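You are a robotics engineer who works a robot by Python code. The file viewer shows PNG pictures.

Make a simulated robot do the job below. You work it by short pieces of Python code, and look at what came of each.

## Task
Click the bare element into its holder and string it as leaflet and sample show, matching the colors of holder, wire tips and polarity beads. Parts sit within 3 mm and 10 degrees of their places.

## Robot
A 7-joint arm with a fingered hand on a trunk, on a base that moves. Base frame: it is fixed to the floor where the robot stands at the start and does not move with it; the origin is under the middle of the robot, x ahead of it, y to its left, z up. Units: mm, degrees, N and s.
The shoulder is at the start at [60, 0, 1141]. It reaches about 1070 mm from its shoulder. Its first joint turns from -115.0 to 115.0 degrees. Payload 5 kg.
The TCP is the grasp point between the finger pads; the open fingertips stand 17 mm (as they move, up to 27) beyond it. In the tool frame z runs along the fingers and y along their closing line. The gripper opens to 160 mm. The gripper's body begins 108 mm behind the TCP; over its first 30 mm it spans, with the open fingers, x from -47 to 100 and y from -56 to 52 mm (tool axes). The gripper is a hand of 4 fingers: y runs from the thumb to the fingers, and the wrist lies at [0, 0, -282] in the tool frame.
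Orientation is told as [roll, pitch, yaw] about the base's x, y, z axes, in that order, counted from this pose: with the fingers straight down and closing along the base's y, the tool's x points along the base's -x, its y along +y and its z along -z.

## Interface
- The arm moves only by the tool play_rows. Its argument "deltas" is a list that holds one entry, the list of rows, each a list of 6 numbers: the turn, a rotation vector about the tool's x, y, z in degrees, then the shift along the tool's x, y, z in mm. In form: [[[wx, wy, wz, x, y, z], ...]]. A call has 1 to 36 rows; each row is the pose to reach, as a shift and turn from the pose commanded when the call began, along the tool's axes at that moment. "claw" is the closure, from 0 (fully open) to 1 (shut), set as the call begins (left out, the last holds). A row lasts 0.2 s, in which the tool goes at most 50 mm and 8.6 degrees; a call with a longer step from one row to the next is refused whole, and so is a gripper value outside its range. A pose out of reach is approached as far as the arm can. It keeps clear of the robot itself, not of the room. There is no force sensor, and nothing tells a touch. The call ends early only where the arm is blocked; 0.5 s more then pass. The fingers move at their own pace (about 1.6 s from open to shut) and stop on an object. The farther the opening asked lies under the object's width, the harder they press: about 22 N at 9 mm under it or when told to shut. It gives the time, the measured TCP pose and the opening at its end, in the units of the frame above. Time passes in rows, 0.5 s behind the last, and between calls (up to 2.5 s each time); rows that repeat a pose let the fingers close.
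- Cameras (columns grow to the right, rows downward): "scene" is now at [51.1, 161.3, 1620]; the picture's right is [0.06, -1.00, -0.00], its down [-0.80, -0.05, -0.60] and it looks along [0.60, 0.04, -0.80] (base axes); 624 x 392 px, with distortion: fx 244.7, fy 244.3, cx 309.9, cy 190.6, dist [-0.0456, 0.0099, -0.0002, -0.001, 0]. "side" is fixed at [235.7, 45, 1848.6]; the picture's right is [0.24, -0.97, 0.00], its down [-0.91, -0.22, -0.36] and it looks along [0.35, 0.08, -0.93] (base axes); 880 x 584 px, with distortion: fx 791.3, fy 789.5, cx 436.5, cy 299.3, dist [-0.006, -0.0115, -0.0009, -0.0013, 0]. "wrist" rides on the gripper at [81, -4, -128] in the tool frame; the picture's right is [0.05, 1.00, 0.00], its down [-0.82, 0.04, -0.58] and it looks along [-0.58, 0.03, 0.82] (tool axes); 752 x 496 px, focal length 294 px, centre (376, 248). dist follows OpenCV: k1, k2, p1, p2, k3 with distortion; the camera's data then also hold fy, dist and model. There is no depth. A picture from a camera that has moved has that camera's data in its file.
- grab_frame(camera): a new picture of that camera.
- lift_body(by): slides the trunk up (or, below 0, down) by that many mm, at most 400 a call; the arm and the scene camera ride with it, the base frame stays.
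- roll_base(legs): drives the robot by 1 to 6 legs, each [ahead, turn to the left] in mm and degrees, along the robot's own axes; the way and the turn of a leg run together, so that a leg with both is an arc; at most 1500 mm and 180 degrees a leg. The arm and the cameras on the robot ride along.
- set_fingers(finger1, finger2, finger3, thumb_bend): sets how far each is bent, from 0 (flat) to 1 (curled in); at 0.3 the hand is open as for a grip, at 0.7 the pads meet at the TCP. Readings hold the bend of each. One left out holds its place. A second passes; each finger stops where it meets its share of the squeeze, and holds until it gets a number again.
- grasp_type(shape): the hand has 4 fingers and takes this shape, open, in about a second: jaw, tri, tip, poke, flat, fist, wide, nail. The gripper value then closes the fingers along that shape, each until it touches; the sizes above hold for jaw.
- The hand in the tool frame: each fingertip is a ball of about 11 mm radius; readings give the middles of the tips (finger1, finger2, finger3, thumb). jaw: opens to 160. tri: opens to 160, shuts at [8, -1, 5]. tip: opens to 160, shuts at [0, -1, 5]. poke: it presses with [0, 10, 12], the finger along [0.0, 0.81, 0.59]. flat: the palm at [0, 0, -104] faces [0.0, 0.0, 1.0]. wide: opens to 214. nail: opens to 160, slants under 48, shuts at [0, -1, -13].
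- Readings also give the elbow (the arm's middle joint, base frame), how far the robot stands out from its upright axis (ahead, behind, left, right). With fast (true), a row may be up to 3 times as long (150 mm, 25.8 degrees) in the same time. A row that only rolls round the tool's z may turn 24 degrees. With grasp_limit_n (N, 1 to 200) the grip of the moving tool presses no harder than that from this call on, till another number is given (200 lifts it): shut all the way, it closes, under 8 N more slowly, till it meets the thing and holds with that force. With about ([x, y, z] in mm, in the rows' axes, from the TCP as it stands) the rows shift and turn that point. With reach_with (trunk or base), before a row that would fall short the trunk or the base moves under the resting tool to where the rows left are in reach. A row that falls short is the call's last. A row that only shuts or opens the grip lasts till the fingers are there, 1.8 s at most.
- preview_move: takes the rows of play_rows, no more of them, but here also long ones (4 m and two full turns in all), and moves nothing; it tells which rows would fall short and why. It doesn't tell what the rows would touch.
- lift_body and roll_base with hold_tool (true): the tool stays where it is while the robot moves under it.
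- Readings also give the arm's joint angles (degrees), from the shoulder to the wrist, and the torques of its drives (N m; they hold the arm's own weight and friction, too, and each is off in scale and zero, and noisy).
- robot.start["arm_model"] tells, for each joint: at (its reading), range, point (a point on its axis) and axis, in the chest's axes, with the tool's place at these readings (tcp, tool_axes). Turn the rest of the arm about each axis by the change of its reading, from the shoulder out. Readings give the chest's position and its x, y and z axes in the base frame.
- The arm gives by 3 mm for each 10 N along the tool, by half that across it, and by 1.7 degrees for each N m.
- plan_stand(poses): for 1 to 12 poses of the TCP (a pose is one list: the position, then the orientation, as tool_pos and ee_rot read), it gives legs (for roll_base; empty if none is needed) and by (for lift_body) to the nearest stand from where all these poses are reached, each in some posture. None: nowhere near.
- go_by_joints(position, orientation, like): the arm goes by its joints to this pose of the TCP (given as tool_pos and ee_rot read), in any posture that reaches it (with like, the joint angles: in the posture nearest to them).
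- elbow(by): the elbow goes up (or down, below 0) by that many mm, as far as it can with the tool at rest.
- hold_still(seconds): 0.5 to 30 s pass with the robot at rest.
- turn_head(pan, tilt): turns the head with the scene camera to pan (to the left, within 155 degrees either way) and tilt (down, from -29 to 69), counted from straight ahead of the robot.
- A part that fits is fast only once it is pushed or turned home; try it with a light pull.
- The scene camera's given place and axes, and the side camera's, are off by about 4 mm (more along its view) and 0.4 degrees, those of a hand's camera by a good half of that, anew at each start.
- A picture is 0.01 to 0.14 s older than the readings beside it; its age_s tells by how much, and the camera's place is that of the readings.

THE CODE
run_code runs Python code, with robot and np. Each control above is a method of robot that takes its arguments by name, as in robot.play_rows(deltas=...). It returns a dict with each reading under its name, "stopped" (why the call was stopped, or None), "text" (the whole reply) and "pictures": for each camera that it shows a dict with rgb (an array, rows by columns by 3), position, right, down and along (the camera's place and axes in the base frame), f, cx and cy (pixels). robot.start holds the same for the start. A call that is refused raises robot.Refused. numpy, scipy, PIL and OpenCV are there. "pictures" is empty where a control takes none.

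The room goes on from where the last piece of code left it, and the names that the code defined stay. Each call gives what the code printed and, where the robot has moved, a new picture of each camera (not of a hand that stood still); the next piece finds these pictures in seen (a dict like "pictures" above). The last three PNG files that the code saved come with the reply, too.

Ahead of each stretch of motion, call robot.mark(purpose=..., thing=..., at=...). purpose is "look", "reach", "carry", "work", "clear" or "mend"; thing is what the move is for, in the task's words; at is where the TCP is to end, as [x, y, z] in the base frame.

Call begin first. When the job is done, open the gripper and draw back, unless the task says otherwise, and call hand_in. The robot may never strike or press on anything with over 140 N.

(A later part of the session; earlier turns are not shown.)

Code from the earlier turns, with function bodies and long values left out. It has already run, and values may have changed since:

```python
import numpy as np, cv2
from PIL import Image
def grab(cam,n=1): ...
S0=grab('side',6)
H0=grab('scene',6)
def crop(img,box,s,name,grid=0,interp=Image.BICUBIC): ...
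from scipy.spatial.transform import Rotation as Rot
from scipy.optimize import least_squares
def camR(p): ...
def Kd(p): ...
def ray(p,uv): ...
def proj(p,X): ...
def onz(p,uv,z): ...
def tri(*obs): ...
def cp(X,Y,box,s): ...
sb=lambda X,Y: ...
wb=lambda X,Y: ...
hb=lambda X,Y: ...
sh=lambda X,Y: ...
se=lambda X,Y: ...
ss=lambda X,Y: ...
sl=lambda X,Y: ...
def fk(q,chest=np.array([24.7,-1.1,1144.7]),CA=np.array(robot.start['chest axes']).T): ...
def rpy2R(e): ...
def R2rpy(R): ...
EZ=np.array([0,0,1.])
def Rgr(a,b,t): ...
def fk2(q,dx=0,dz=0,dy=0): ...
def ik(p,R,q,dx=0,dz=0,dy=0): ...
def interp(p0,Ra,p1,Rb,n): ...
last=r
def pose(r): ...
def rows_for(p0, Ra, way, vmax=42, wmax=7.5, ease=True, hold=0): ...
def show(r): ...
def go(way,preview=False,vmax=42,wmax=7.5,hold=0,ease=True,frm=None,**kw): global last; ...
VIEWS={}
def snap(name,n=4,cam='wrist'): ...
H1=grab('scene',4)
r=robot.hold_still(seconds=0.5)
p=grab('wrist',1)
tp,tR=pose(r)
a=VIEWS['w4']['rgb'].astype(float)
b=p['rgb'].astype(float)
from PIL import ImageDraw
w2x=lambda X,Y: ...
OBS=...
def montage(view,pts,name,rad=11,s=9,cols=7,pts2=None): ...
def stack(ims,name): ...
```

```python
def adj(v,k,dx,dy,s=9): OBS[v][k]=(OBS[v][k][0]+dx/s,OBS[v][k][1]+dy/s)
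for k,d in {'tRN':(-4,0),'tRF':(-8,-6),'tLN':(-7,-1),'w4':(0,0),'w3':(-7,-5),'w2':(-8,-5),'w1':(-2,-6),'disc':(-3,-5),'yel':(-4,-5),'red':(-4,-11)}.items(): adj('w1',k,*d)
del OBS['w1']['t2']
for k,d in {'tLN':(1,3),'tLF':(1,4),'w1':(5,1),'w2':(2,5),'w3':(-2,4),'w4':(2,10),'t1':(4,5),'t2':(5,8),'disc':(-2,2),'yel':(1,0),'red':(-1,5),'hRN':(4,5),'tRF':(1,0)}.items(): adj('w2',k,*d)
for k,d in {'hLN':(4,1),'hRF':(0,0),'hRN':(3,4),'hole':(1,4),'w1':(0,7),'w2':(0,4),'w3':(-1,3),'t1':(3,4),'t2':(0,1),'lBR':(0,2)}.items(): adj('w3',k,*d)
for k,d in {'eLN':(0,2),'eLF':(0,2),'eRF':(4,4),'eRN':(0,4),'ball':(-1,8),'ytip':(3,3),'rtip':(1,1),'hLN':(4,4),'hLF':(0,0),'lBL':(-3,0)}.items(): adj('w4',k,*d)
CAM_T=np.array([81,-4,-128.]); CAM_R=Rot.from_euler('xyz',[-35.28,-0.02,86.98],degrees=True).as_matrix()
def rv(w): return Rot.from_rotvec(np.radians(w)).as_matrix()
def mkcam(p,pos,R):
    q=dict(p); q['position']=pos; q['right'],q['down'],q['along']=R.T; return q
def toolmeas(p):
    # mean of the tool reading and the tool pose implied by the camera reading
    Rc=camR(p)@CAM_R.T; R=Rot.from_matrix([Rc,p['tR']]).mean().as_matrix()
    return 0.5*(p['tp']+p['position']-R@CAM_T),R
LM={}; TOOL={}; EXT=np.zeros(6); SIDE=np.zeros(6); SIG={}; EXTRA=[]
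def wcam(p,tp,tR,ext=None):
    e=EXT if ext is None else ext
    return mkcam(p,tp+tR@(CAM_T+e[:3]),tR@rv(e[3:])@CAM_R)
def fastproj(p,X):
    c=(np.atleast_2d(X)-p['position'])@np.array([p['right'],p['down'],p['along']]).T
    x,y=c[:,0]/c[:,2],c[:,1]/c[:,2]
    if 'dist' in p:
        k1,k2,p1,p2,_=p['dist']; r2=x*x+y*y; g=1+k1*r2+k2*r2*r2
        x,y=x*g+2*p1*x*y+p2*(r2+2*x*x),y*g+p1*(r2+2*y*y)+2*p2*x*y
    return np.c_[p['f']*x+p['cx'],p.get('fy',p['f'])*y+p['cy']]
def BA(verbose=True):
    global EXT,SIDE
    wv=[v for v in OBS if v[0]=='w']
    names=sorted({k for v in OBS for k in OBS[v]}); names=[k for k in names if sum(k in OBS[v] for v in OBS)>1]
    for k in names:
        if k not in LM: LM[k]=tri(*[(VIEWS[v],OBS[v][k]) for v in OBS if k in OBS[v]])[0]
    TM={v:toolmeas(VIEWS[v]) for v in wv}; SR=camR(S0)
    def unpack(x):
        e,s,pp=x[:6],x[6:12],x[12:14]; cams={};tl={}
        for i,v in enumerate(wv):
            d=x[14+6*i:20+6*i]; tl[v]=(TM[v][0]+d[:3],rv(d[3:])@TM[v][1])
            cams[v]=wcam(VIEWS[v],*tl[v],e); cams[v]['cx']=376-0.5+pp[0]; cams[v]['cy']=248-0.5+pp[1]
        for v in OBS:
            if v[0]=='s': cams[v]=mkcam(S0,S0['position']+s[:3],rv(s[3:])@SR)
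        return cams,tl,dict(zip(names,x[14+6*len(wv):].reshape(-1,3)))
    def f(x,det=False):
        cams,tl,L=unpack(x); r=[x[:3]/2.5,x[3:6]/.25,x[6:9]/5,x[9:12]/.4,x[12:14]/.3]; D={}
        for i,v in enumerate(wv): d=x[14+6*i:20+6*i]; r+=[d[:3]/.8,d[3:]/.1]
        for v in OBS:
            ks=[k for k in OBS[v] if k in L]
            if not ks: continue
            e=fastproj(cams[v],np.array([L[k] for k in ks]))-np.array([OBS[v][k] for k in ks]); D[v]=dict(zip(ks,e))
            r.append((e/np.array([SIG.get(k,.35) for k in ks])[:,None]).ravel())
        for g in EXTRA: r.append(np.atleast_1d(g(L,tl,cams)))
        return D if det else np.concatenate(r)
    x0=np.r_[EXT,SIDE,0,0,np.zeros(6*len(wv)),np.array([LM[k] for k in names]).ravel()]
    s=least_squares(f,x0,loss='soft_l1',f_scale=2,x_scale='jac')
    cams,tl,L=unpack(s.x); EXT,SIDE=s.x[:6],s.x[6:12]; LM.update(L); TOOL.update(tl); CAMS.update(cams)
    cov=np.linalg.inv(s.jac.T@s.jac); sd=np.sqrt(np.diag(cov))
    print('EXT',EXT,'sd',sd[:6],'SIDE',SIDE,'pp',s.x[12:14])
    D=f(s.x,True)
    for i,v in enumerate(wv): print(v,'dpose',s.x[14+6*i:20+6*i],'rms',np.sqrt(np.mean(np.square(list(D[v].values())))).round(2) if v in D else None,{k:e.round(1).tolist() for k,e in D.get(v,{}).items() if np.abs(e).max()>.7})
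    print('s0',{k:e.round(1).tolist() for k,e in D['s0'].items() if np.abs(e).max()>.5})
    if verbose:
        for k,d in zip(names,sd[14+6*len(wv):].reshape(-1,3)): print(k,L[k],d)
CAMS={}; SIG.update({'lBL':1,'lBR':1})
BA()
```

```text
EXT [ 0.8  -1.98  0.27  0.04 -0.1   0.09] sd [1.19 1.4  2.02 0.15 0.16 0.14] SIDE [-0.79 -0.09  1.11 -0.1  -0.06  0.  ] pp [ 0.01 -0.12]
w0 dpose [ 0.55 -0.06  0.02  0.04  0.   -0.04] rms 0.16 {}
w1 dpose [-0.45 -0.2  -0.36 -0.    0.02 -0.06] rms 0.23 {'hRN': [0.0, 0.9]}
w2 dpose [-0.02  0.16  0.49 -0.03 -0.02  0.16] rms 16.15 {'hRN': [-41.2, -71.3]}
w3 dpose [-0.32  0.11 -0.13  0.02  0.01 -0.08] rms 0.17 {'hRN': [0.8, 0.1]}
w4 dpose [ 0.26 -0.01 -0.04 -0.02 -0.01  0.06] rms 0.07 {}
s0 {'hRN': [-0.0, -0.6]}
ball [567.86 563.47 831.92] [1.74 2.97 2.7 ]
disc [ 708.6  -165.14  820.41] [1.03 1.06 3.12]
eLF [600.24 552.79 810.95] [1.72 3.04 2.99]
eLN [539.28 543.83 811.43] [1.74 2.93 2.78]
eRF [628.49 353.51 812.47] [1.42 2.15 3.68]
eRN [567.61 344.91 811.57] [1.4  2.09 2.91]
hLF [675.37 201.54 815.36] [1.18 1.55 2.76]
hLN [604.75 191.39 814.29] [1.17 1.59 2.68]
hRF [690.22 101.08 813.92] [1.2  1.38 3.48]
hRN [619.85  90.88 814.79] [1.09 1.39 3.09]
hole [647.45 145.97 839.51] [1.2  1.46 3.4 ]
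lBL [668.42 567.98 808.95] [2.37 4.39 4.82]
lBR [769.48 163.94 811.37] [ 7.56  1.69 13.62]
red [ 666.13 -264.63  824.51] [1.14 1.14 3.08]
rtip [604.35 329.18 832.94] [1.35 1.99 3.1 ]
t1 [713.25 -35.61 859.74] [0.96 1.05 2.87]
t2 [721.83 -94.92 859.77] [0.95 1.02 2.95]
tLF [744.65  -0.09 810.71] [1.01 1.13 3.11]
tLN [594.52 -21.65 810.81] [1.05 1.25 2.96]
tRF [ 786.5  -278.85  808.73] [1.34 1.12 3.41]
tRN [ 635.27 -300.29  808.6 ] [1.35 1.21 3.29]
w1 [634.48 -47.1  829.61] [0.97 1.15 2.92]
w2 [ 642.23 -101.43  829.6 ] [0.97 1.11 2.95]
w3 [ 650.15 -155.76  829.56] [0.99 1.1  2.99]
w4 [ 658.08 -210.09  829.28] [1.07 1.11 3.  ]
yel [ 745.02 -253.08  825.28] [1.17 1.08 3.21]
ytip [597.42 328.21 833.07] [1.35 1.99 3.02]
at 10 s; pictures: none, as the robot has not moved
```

```python
OBS['w2']['hRF']=OBS['w2'].pop('hRN')
def blob(img,uv,rad=4):
    x,y=int(round(uv[0])),int(round(uv[1])); g=img[y-rad:y+rad+1,x-rad:x+rad+1].astype(float).mean(2)
    b=np.median(np.r_[g[0],g[-1],g[:,0],g[:,-1]]); w=np.clip(g-b-0.35*(g.max()-b),0,None)
    yy,xx=np.mgrid[-rad:rad+1,-rad:rad+1]; return (x+(w*xx).sum()/w.sum(),y+(w*yy).sum()/w.sum())
cand={'w4':[(413,298),(456,363),(932,281),(881,428),(541,804),(516,232),(887,184)],'w3':[(589,221),(451,95),(532,703),(914,607),(1064,98),(681,593),(604,904)],'w2':[(471,292),(672,57),(469,359),(1188,344),(931,47),(983,628)]}
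pts={}
for v,l in cand.items():
    for i,c in enumerate(l):
        uv=blob(VIEWS[v]['rgb'],w2x(*c),6); X=onz(CAMS[v],uv,803); u2=proj(CAMS['s0'],X); u3=blob(S0['rgb'],u2,4)
        Y,e=tri((CAMS[v],uv),(CAMS['s0'],u3)); print(v,i,Y,e)
        if np.abs(e).max()<.45 and abs(Y[2]-803)<5: k='sp%s%d'%(v,i); OBS[v][k]=uv; OBS['s0'][k]=u3; SIG[k]=.5
print([onz(CAMS['w4'],w2x(*c),809) for c in [(976,85),(1012,400),(1045,690)]], onz(CAMS['w3'],w2x(1084,378),809))
```

```text
w4 0 [416.48 404.43 801.84] [array([ 0. , -0.1]), array([0., 0.])]
w4 1 [443.53 377.22 801.56] [array([ 0. , -0.2]), array([0.1, 0. ])]
w4 2 [663.79 462.44 803.06] [array([ 0.1, -0.1]), array([0. , 0.1])]
w4 3 [649.24 382.6  804.26] [array([0. , 0.2]), array([-0.2, -0. ])]
w4 4 [527.56 187.75 802.37] [array([0.1, 0.1]), array([-0.1,  0. ])]
w4 5 [456.4  447.68 801.95] [array([ 0. , -0.1]), array([0., 0.])]
w4 6 [633.68 509.75 802.52] [array([ 0.1, -0.1]), array([0. , 0.1])]
w3 0 [527.93 187.74 801.35] [array([-0. , -0.1]), array([0., 0.])]
w3 1 [464.54 225.57 801.32] [array([ 0. , -0.1]), array([0., 0.])]
w3 2 [523.42 -76.26 802.26] [array([0., 0.]), array([-0.,  0.])]
w3 3 [727.85  26.06 802.41] [array([0., 0.]), array([-0.,  0.])]
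w3 4 [717.93 270.08 816.41] [array([ 0.6, -0.2]), array([0. , 0.3])]
w3 5 [597.66  10.77 802.11] [array([-0., -0.]), array([ 0., -0.])]
w3 6 [ 583.61 -226.26  802.67] [array([-0.1, -0.1]), array([ 0.1, -0.1])]
w2 0 [ 521.62 -232.67  801.92] [array([ 0. , -0.5]), array([ 0.3, -0.2])]
w2 1 [523.27 -76.59 802.75] [array([ 0.3, -0.3]), array([0.3, 0.1])]
w2 2 [ 542.11 -266.98  802.13] [array([-0. , -0.5]), array([ 0.4, -0.3])]
w2 3 [810.98  48.43 803.4 ] [array([-0. ,  0.5]), array([-0.3,  0.2])]
w2 4 [597.1   10.6  802.92] [array([0.4, 0. ]), array([0.1, 0.2])]
w2 5 [ 944.67 -155.63  803.26] [array([-0.4,  0.1]), array([-0.4, -0.1])]
[array([668.64, 567.96, 809.  ]), array([708.08, 407.22, 809.  ]), array([740.13, 276.27, 809.  ])] [770.79 164.13 809.  ]
at 10 s; pictures: none, as the robot has not moved
```

```python
BA(False)
def unit(v): return np.array(v,float)/np.linalg.norm(v)
tipm=0.5*(LM['ytip']+LM['rtip']); print(LM['ball'],tipm,np.linalg.norm(LM['rtip']-LM['ytip']),LM['hole'])
ea=tipm-LM['ball']; ea[2]=0; ea=unit(ea); eb=np.cross(EZ,ea); print(ea,eb,np.degrees(np.arctan2(eb[1],eb[0])))
hy=unit((LM['hLF']+LM['hLN']-LM['hRF']-LM['hRN'])*[1,1,0]); print('holder yaw',np.degrees(np.arctan2(-hy[0],hy[1])))
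def Rel(a,b,t,rho,dl=4.5):
    n=np.cross(a,b); P=rv(a*rho)@Rgr(a,b,t)
    assert P[:,1]@n>=-1e-6
    return P@rv(np.array([dl,0,0.])).T
PC=np.array([0,-1.3,5.])
G=LM['ball']+ea*121; G[2]=0.5*(LM['ball'][2]+tipm[2])
l0=np.array([668.6,568,809.]); ln=unit(np.cross(np.array([770.8,164.1,809])-l0,np.array([911,199,1068.])-np.array([770.8,164.1,809]))); print(ln)
for t,rho in [(45,10),(45,12),(48,12),(50,12),(50,14)]:
    R=Rel(ea,eb,t,rho); tp=G-R@PC
    print(t,rho,tp,R2rpy(R),[((tp+R@np.array(f)-l0)@ln-11).round(1) for f in ([-30,125,-15],[30,123,-13])],(tp+R@np.array([-30,125,-15.]))[2]-11)
T_,RHO=47,12
RG=Rel(ea,eb,T_,RHO); TG=G-RG@PC
RI=Rel(EZ,-hy,T_,RHO); GI=LM['hole']+[0,0,101]; TI=GI-RI@PC
print(TI,R2rpy(RI))
p0,Ra=pose(last)
def relrows(way,p0,Ra): return [[float(a) for a in np.r_[np.degrees(Rot.from_matrix(Ra.T@R).as_rotvec()),Ra.T@(np.array(p)-p0)]] for p,R in way]
print(robot.preview_move(deltas=[relrows([(TG,RG),(TG+[0,-20,70],RG),(TI+[0,0,70],RI),(TI,RI)],p0,Ra)])['text'])
q=np.array(last['joint angles']);p,R=p0,Ra
for pp,RR in [(TG,RG),(TG+[0,-20,70],RG),(TI+[0,0,70],RI),(TI,RI)]:
    em=0
    for a,b in interp(p,R,pp,RR,8): q,e=ik(a,b,q,160);em=max(em,e)
    p,R=pp,RR; print(q.round(0),round(em,1),fk2(q,160)[2][3:].round(0).tolist())
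```

```text
EXT [ 0.64 -1.66  0.57  0.09 -0.09  0.15] sd [1.17 1.35 2.   0.14 0.16 0.13] SIDE [-0.59 -0.91  1.94 -0.08 -0.02  0.02] pp [ 0.03 -0.02]
w0 dpose [ 0.52 -0.    0.    0.04  0.   -0.04] rms 0.15 {}
w1 dpose [-0.51 -0.25 -0.36 -0.02  0.03 -0.02] rms 0.09 {}
w2 dpose [ 0.21  0.18  0.32 -0.03 -0.03  0.01] rms 0.08 {}
w3 dpose [-0.42  0.11  0.05  0.02  0.   -0.02] rms 0.06 {}
w4 dpose [ 0.21 -0.02 -0.06 -0.03 -0.01  0.06] rms 0.06 {}
s0 {}
[567.68 564.17 831.1 ] [600.78 328.94 832.15] 7.010930176601833 [647.44 145.98 838.62]
[ 0.14 -0.99  0.  ] [ 0.99  0.14 -0.  ] 8.008804363260598
holder yaw 8.311666173042235
[-0.85 -0.21  0.49]
45 10 [585.31 440.82 835.33] [ 18.5   44.14 -72.14] [np.float64(5.8), np.float64(28.9)] 842.1120359226619
45 12 [585.18 440.8  835.33] [ 21.23  43.76 -70.25] [np.float64(8.6), np.float64(32.7)] 846.3731288706172
48 12 [585.24 440.63 835.14] [ 22.12  46.63 -68.99] [np.float64(7.1), np.float64(32.9)] 844.206880195566
50 12 [585.29 440.52 835.01] [ 22.8   48.53 -68.07] [np.float64(6.2), np.float64(33.0)] 842.76580742494
50 14 [585.17 440.5  835.02] [ 25.7   48.01 -65.91] [np.float64(9.0), np.float64(36.9)] 847.0244889651692
[651.01 146.34 943.34] [   4.5   -43.   -159.69]
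every row is in reach
fingertips at the last pose, as now bent (base frame): [[730.0, 48.0, 936.0], [670.0, 97.0, 938.0], [691.0, 32.0, 979.0], [627.0, 200.0, 934.0]]
[ 22.  77.  64. 129.  38. -28. -37.] 0.0 [[612.0, -114.0, 1206.0], [619.0, 2.0, 1143.0], [553.0, 229.0, 1018.0], [561.0, 281.0, 973.0]]
[ 27.  64.  69. 134.  44. -21. -37.] 0.0 [[581.0, -129.0, 1292.0], [598.0, -14.0, 1229.0], [553.0, 209.0, 1088.0], [561.0, 261.0, 1043.0]]
[-28.  39.  -9.  85. -41. 121.  46.] 0.0 [[497.0, 124.0, 1412.0], [615.0, 166.0, 1372.0], [823.0, 234.0, 1219.0], [780.0, 212.0, 1168.0]]
[-28.  45.  -8.  86. -35. 111.  52.] 0.0 [[520.0, 135.0, 1382.0], [633.0, 175.0, 1327.0], [823.0, 234.0, 1149.0], [780.0, 212.0, 1098.0]]
at 10 s; pictures: scene, wrist, side
```

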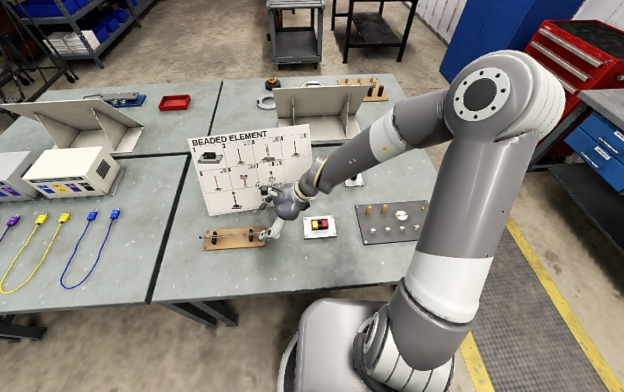

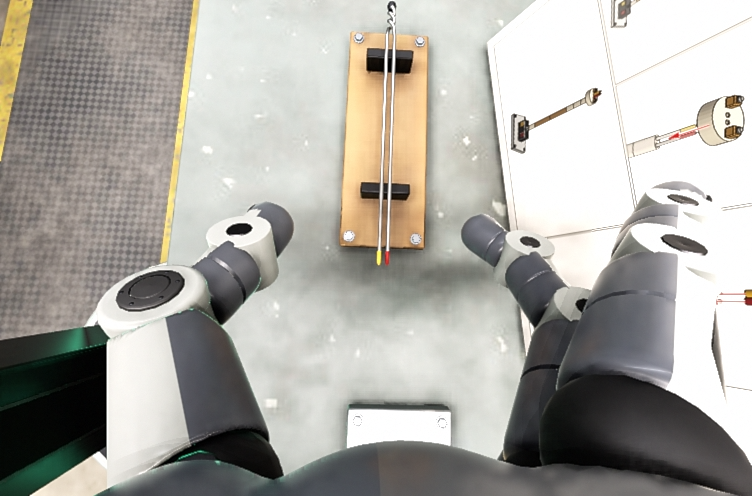

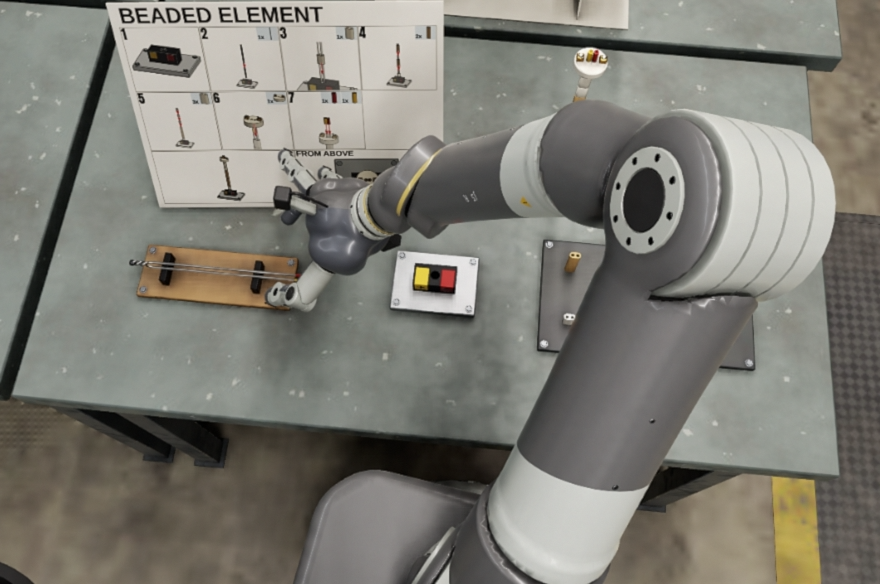

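```python
pre=TG+np.array([0,0,25.])+ea*25
for a,b in interp(*pose(last),pre,RG,5): print([((a+b@np.array(f)-l0)@ln-11).round(1) for f in ([-30,125,-15],[30,123,-13])],end=' ')
go([(pre,RG)],claw=0.82,vmax=30,wmax=6,hold=1)
p=snap('w5'); Image.fromarray(p['rgb']).resize((1504,992),Image.BICUBIC).save('a.png')
print(pre,R2rpy(RG),toolmeas(p)[0])
```

```text
[np.float64(47.0), np.float64(65.2)] [np.float64(40.4), np.float64(60.4)] [np.float64(34.1), np.float64(55.8)] [np.float64(28.0), np.float64(51.5)] [np.float64(22.2), np.float64(47.4)] t 11.7 pos [588.6, 418.7, 857.0] rot [21.9, 46.0, -69.2] grip 28.6 stopped None
   q [26.7, 73.6, 65.1, 131.8, 39.3, -23.6, -39.8] tau [1.96, -13.76, 12.61, -0.06, -0.98, 0.36, 0.07]
   tips [[30.1, 124.8, -15.0], [0.5, 25.0, 6.5], [-29.6, 124.9, -15.0], [-0.4, -27.9, 4.4]] [0.01, 0.63, 0.01, 0.63]
[588.7  415.93 860.21] [ 21.81  45.67 -69.42] [588.06 418.38 856.39]
at 12 s; pictures: scene, wrist, side, a.png
```

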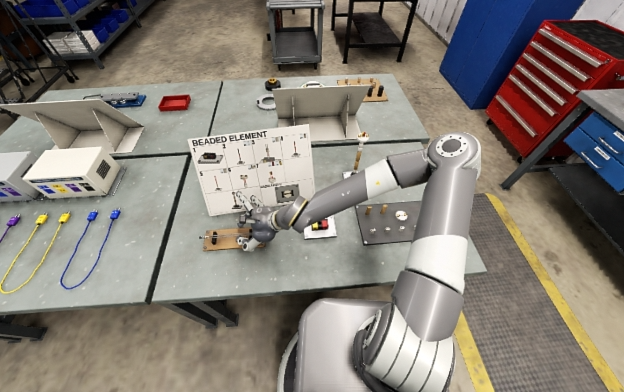

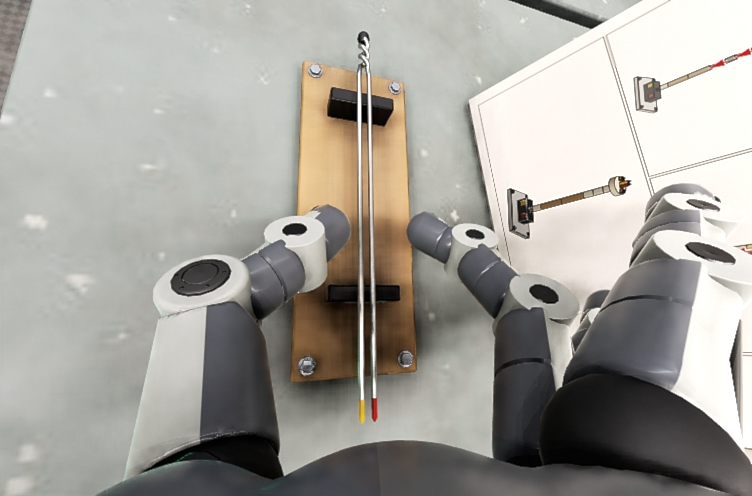

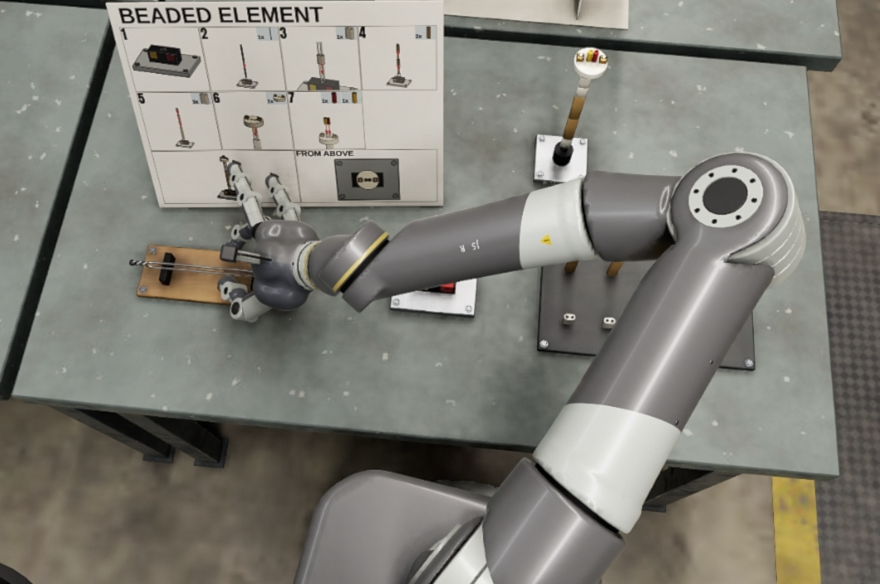

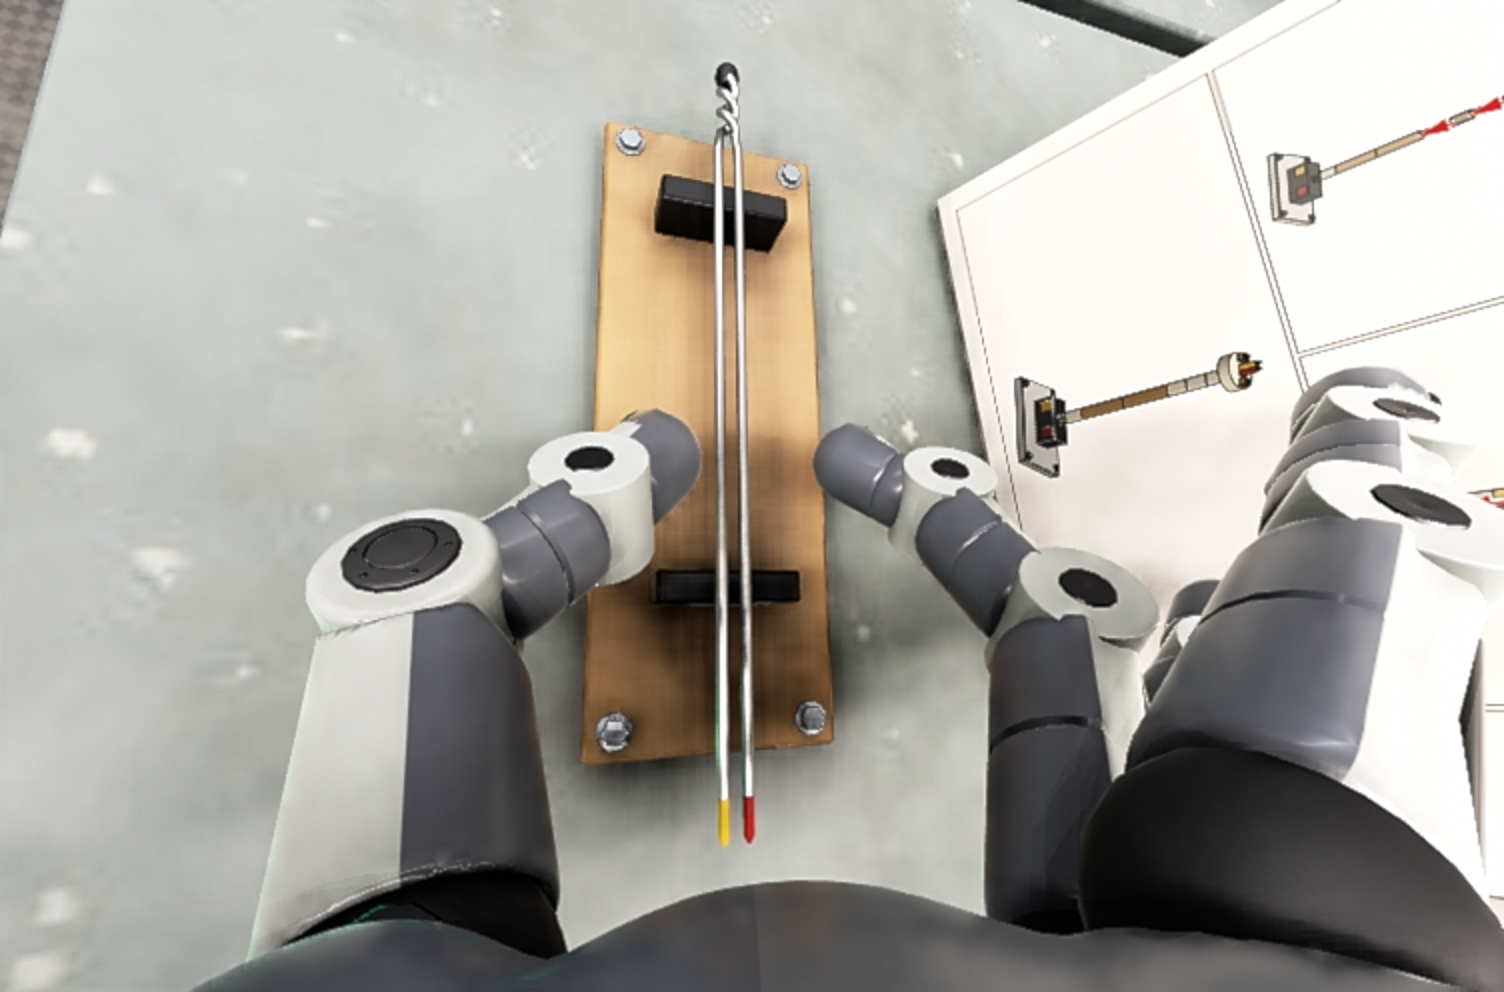

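```python
OBS['w5']={'eLN':w2x(630,141),'eLF':w2x(789,176),'eRF':w2x(811,718),'eRN':w2x(615,732),'ball':w2x(727,75),'ytip':w2x(724.5,823),'rtip':w2x(749,820),'lBL':w2x(937,201)}
def addspeck(v,cam,rad=5,tol=4):
    n=0
    for k in LM:
        if k.startswith('sp'):
            u=proj(cam,LM[k])
            if 12<u[0]<740 and 12<u[1]<430:
                b=blob(VIEWS[v]['rgb'],u,rad); b=blob(VIEWS[v]['rgb'],b,rad)
                if np.linalg.norm(np.array(b)-u)<tol: yield k,b
c5=wcam(VIEWS['w5'],*toolmeas(VIEWS['w5']))
sp=dict(addspeck('w5',c5,6))
stack([montage('w5',OBS['w5'],None,rad=15,s=7),montage('w5',sp,None,rad=15,s=7)],'a.png')
def overlay(img,box,s,lines,name,dots=()):
    im=Image.fromarray(img).crop(box); im=im.resize((im.width*s,im.height*s),Image.BICUBIC); d=ImageDraw.Draw(im)
    f=lambda u:((u[0]-box[0]+.5)*s,(u[1]-box[1]+.5)*s)
    for L,col in lines: d.line([f(u) for u in L],fill=col)
    for u,col in dots:
        X,Y=f(u); d.line([(X-5,Y),(X+5,Y)],fill=col); d.line([(X,Y-5),(X,Y+5)],fill=col)
    g=10
    for x in range((box[0]//g+1)*g,box[2],g): X=(x-box[0]+0.5)*s; d.line([(X,0),(X,8)],fill=(0,255,255)); d.text((X+2,8),str(x),fill=(0,255,255))
    for y in range((box[1]//g+1)*g,box[3],g): Y=(y-box[1]+0.5)*s; d.line([(0,Y),(8,Y)],fill=(0,255,255)); d.text((10,Y-4),str(y),fill=(0,255,255))
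    if name: im.save(name)
    return im
def toolcam(ext=None):
    c=wcam(VIEWS['w5'],np.zeros(3),np.eye(3),ext); c['cx']=375.5;c['cy']=247.5; return c
def sphere(cam,c,r):
    v=np.array(c)-cam['position'];D=np.linalg.norm(v);v/=D;a=unit(np.cross(v,[1,0.1,0]));b=np.cross(v,a);th=np.linspace(0,2*np.pi,60)
    return fastproj(cam,np.array(c)-v*r*r/D+r*np.sqrt(1-r*r/D/D)*(np.outer(np.cos(th),a)+np.outer(np.sin(th),b)))
tc=toolcam(); ft=last['fingertips']
overlay(VIEWS['w5']['rgb'],(300,190,460,270),9,[(sphere(tc,ft[1],11),(0,255,0)),(sphere(tc,ft[3],13.3),(0,255,0))],'b.png')
```

```text
at 12 s; pictures: a.png, b.png
```

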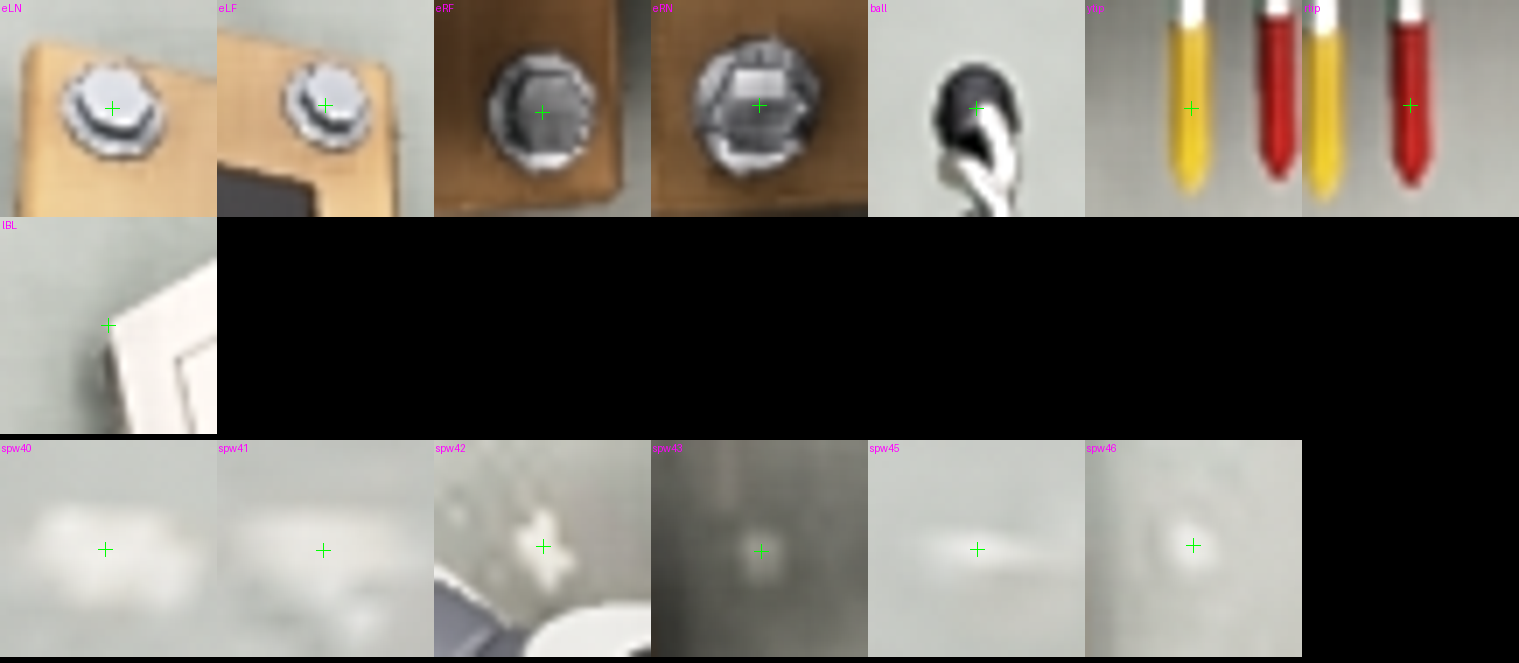

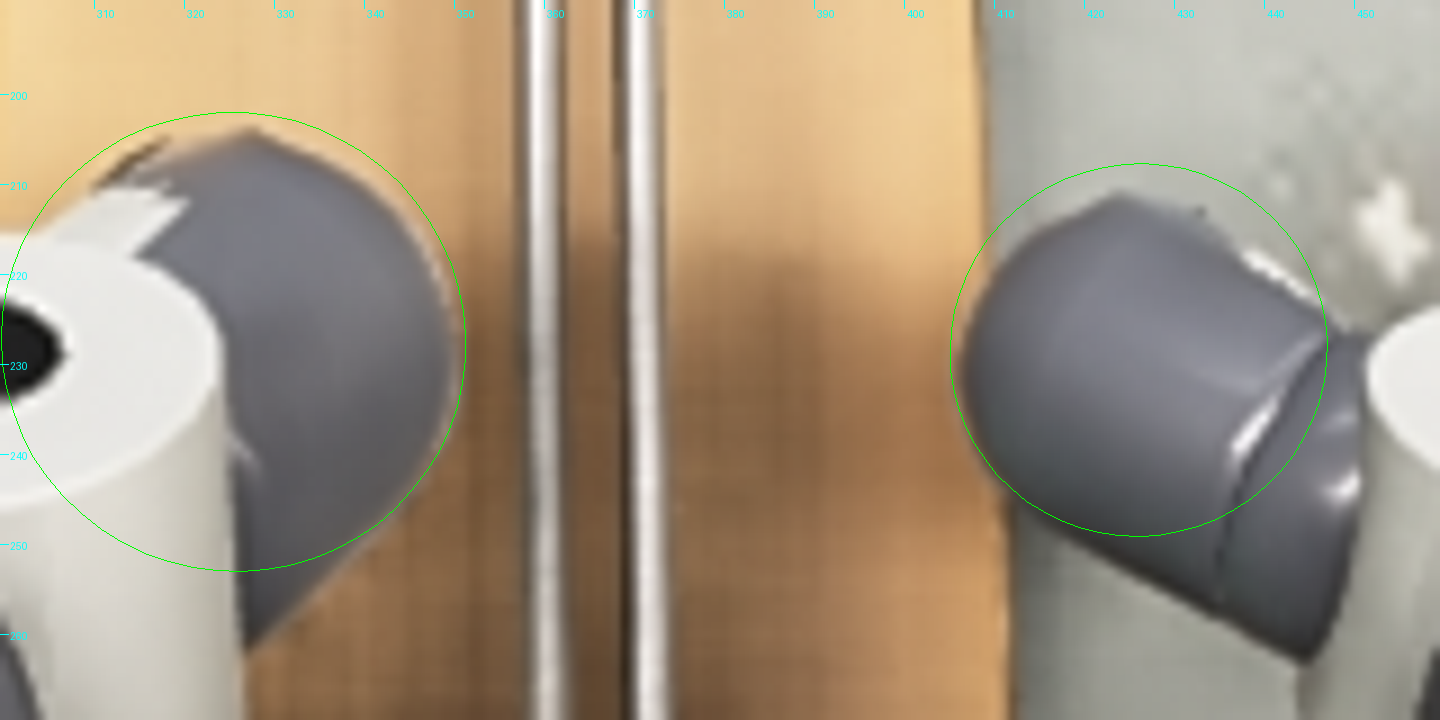

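```python
for k,d in {'eLN':(1,1),'eLF':(2,0),'eRF':(0,0),'eRN':(-2,2),'ball':(0,5),'ytip':(-1,0),'rtip':(0,-1),'lBL':(2,-2)}.items(): adj('w5',k,*d,s=7)
for k in ('spw42','spw43','spw45','spw46'): OBS['w5'][k]=sp[k]
BA(False)
for k in ['ball','ytip','rtip','eLN','eRN','hole','lBL']: print(k,LM[k])
print(TOOL['w5'][0],R2rpy(TOOL['w5'][1]))
tipm=0.5*(LM['ytip']+LM['rtip'])
c=CAMS['w5']; zw=tipm[2]
print('tip ends',onz(c,(OBS['w5']['ytip'][0],OBS['w5']['ytip'][1]+12.2),zw),onz(c,(OBS['w5']['ytip'][0],OBS['w5']['ytip'][1]-12),zw))
print('wires',onz(c,(359.8,230),zw),onz(c,(371,230),zw), 'dia', onz(c,(362.2,230),zw)-onz(c,(357.3,230),zw))
ea=tipm-LM['ball']; ea[2]=0; ea=unit(ea); eb=np.cross(EZ,ea)
G=LM['ball']+ea*121; G[2]=0.5*(LM['ball'][2]+tipm[2]); print(G,ea,np.linalg.norm(tipm-LM['ball']))
PC=np.array([0,-0.3,5.3])
RG=Rel(ea,eb,T_,RHO,4.0); TG=G-RG@PC; print(TG,R2rpy(RG),[((TG+RG@np.array(f)-l0)@ln-11).round(1) for f in ([-30,125,-15],[30,123,-13])])
```

```text
EXT [ 0.7  -1.58  0.95  0.12 -0.07  0.14] sd [1.1  1.28 1.72 0.13 0.15 0.12] SIDE [-0.57 -1.19  2.53 -0.06  0.01  0.04] pp [ 0.03 -0.01]
w0 dpose [ 0.5  -0.01  0.02  0.04  0.   -0.04] rms 0.15 {}
w1 dpose [-0.48 -0.27 -0.33 -0.02  0.03 -0.02] rms 0.09 {}
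w2 dpose [ 0.2   0.18  0.31 -0.03 -0.03  0.01] rms 0.08 {}
w3 dpose [-0.49  0.17  0.01  0.02  0.   -0.03] rms 0.06 {}
w4 dpose [ 0.09  0.05 -0.16 -0.03 -0.01  0.04] rms 0.09 {}
w5 dpose [ 0.17 -0.1   0.09 -0.01 -0.    0.03] rms 0.08 {}
s0 {}
ball [567.33 564.86 830.79]
ytip [597.14 328.93 831.65]
rtip [604.01 329.88 831.38]
eLN [538.86 545.32 809.82]
eRN [567.26 345.7  810.14]
hole [647.35 146.28 837.91]
lBL [668.47 570.21 806.43]
[588.24 418.28 856.48] [ 21.9   46.02 -69.07]
tip ends [597.95 323.12 831.51] [596.43 334.66 831.51]
wires [583.21 426.44 831.51] [590.03 427.84 831.51] dia [2.95 0.61 0.  ]
[584.25 445.05 831.15] [ 0.14 -0.99  0.  ] 237.79053962186455
[583.98 441.09 834.68] [ 21.31  45.67 -69.39] [np.float64(7.6), np.float64(32.9)]
at 12 s; pictures: none, as the robot has not moved
```

```python
robot.mark(purpose="reach",thing="bare element",at=[float(v) for v in TG])
go([(TG,RG)],frm=TOOL['w5'],vmax=14)
p=snap('w6'); print(toolmeas(p)[0])
c6=wcam(p,*toolmeas(p)); c6['cx']=375.5;c6['cy']=247.5
pred={k:proj(c6,LM[k]) for k in ['eLN','eLF','eRN','eRF','ball','lBL','spw46','spw45']}
pred={k:u for k,u in pred.items() if 0<u[1]<490}
montage('w6',pred,'b.png',rad=15,s=7)
Image.fromarray(p['rgb']).resize((1504,992),Image.BICUBIC).save('a.png')
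```

```text
t 13.2 pos [584.8, 442.1, 835.6] rot [21.5, 45.7, -69.2] grip 28.9 stopped None
   q [22.5, 77.0, 63.9, 129.1, 38.5, -26.7, -38.3] tau [0.06, -15.03, 13.22, 0.36, -0.78, 0.31, 0.06]
   tips [[30.1, 124.8, -15.0], [0.0, 25.2, 5.9], [-29.6, 124.9, -15.0], [-0.1, -26.8, 4.1]] [0.01, 0.63, 0.01, 0.62]
[584.85 442.43 835.41]
at 13 s; pictures: scene, wrist, side, b.png, a.png
```

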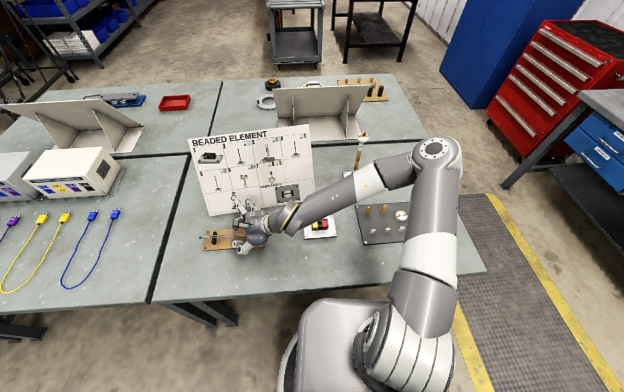

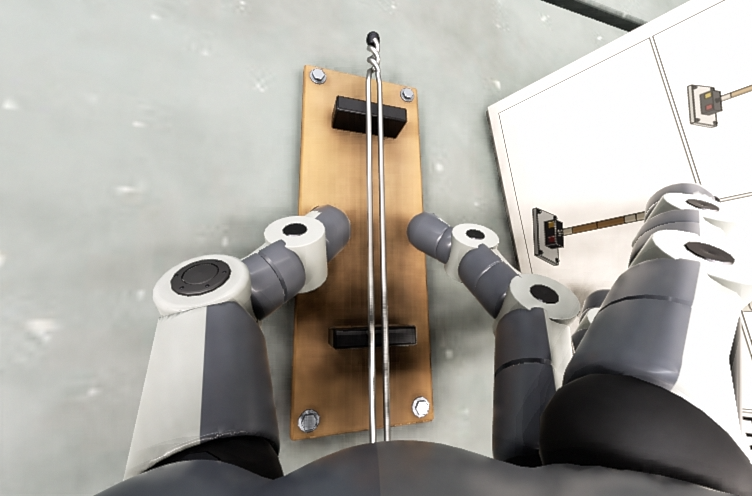

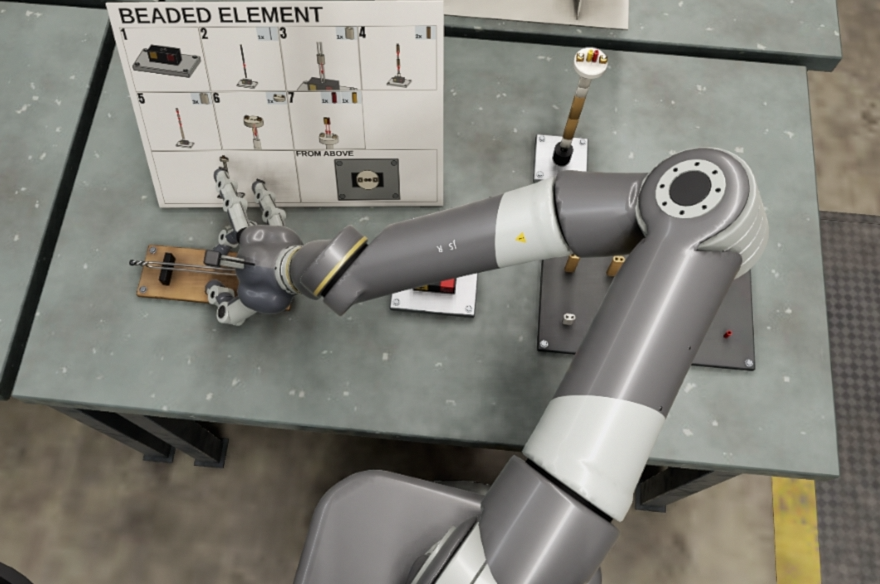

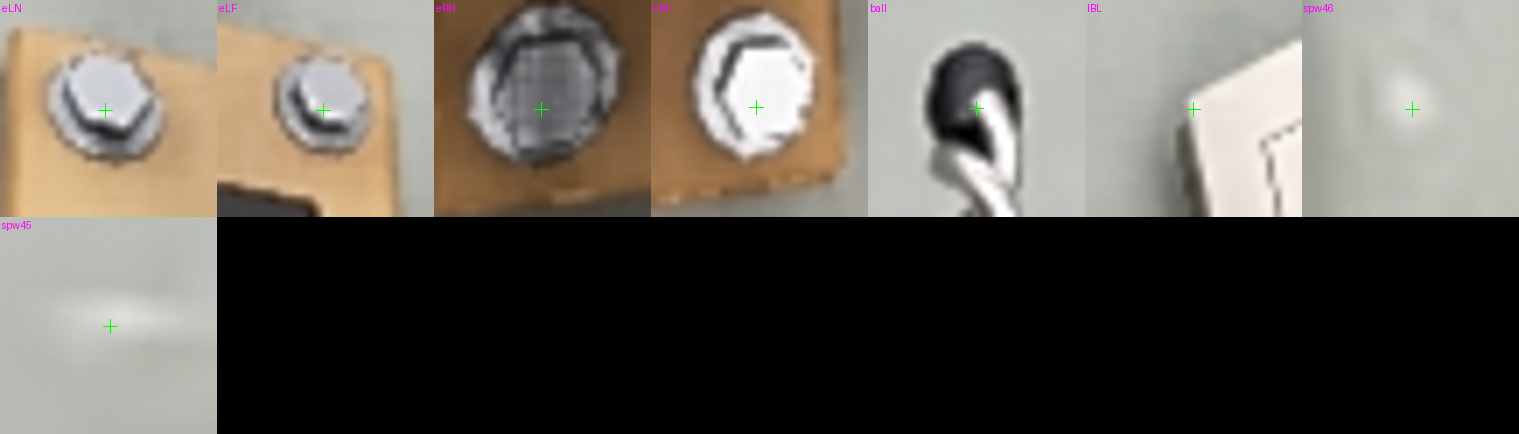

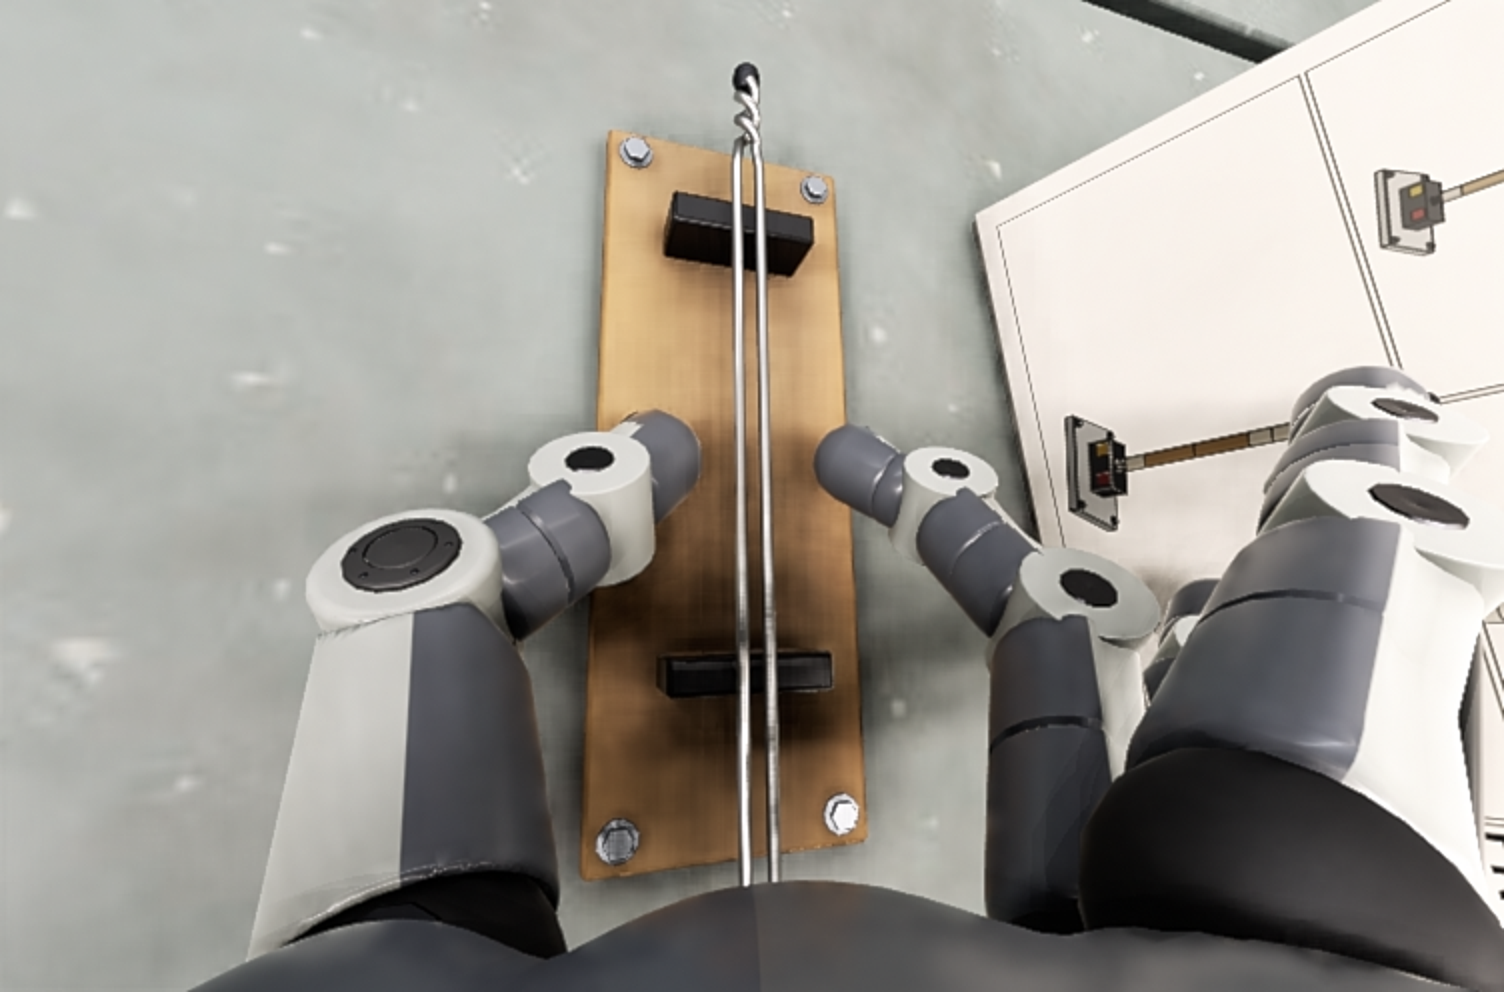

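```python
OBS['w6']={k:tuple(u) for k,u in pred.items()}
for k,d in {'eLN':(0,-2),'eLF':(-1,-5),'eRN':(3,-24),'eRF':(0,-21),'ball':(-1,-7),'lBL':(-4,-7),'spw46':(-4,-7),'spw45':(2,-9)}.items(): adj('w6',k,*d,s=7)
BA(False)
tp,tR=TOOL['w6']; print(tp,R2rpy(tR))
tipm=0.5*(LM['ytip']+LM['rtip']); G=LM['ball']+unit(tipm-LM['ball'])*121
print('G',G,'pinch',tp+tR@PC,'diff',G-(tp+tR@PC),'in tool',tR.T@(G-tp))
```

```text
EXT [ 0.93 -1.67  1.06  0.1  -0.07  0.15] sd [1.08 1.28 1.66 0.12 0.14 0.12] SIDE [-1.04 -1.4   3.07 -0.03  0.01  0.04] pp [0.03 0.01]
w0 dpose [ 0.47 -0.01  0.01  0.04  0.   -0.04] rms 0.15 {}
w1 dpose [-0.45 -0.28 -0.33 -0.02  0.03 -0.02] rms 0.09 {}
w2 dpose [ 0.22  0.15  0.34 -0.03 -0.03  0.01] rms 0.08 {}
w3 dpose [-0.48  0.21 -0.02  0.02  0.   -0.03] rms 0.06 {}
w4 dpose [ 0.13  0.27 -0.2  -0.03 -0.    0.06] rms 0.12 {}
w5 dpose [ 0.14  0.34 -0.16 -0.01  0.01  0.04] rms 0.12 {}
w6 dpose [-0.01 -0.69  0.3   0.01 -0.01 -0.04] rms 0.14 {}
s0 {}
[584.84 441.75 835.71] [ 21.61  45.67 -69.17]
G [584.17 445.7  830.82] pinch [585.12 445.71 832.19] diff [-0.96 -0.   -1.37] in tool [-0.74 -1.57  6.08]
at 13 s; pictures: none, as the robot has not moved
```

```python
def nudge(d,rot=None,n=1,hold=0,about=None,R=None,**kw):
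    # shift d (base axes) and turn rot (base axes, degrees) in n rows
    global last
    R=pose(last)[1] if R is None else R
    d=R.T@np.array(d,float); w=R.T@np.array(rot if rot is not None else [0,0,0],float)
    rows=[[float(a) for a in np.r_[w,d]*(i+1)/n] for i in range(n)]; rows+=[rows[-1]]*hold
    if about is not None: kw['about']=[float(a) for a in about]
    last=robot.play_rows(deltas=[rows],**kw); show(last)
    if 'short' in last['text'] or last['stopped']: print(last['text'])
    return last
nudge([-0.95,-0.1,-1.4],hold=5,claw=1.0)
p=snap('w7')
overlay(p['rgb'],(290,20,470,280),4,[],'a.png')
```

```text
t 14.9 pos [584.7, 442.2, 838.2] rot [21.7, 45.8, -68.9] grip 6.9 stopped None
   q [22.6, 77.1, 64.1, 129.3, 38.3, -27.0, -38.1] tau [1.46, -13.83, 8.47, 0.53, 0.09, -0.14, 0.1]
   tips [[29.3, 111.8, -4.8], [0.7, 8.1, 3.5], [-30.3, 112.1, -5.8], [-0.4, -11.6, 2.4]] [0.13, 0.71, 0.13, 0.69]
at 15 s; pictures: scene, wrist, side, a.png
```

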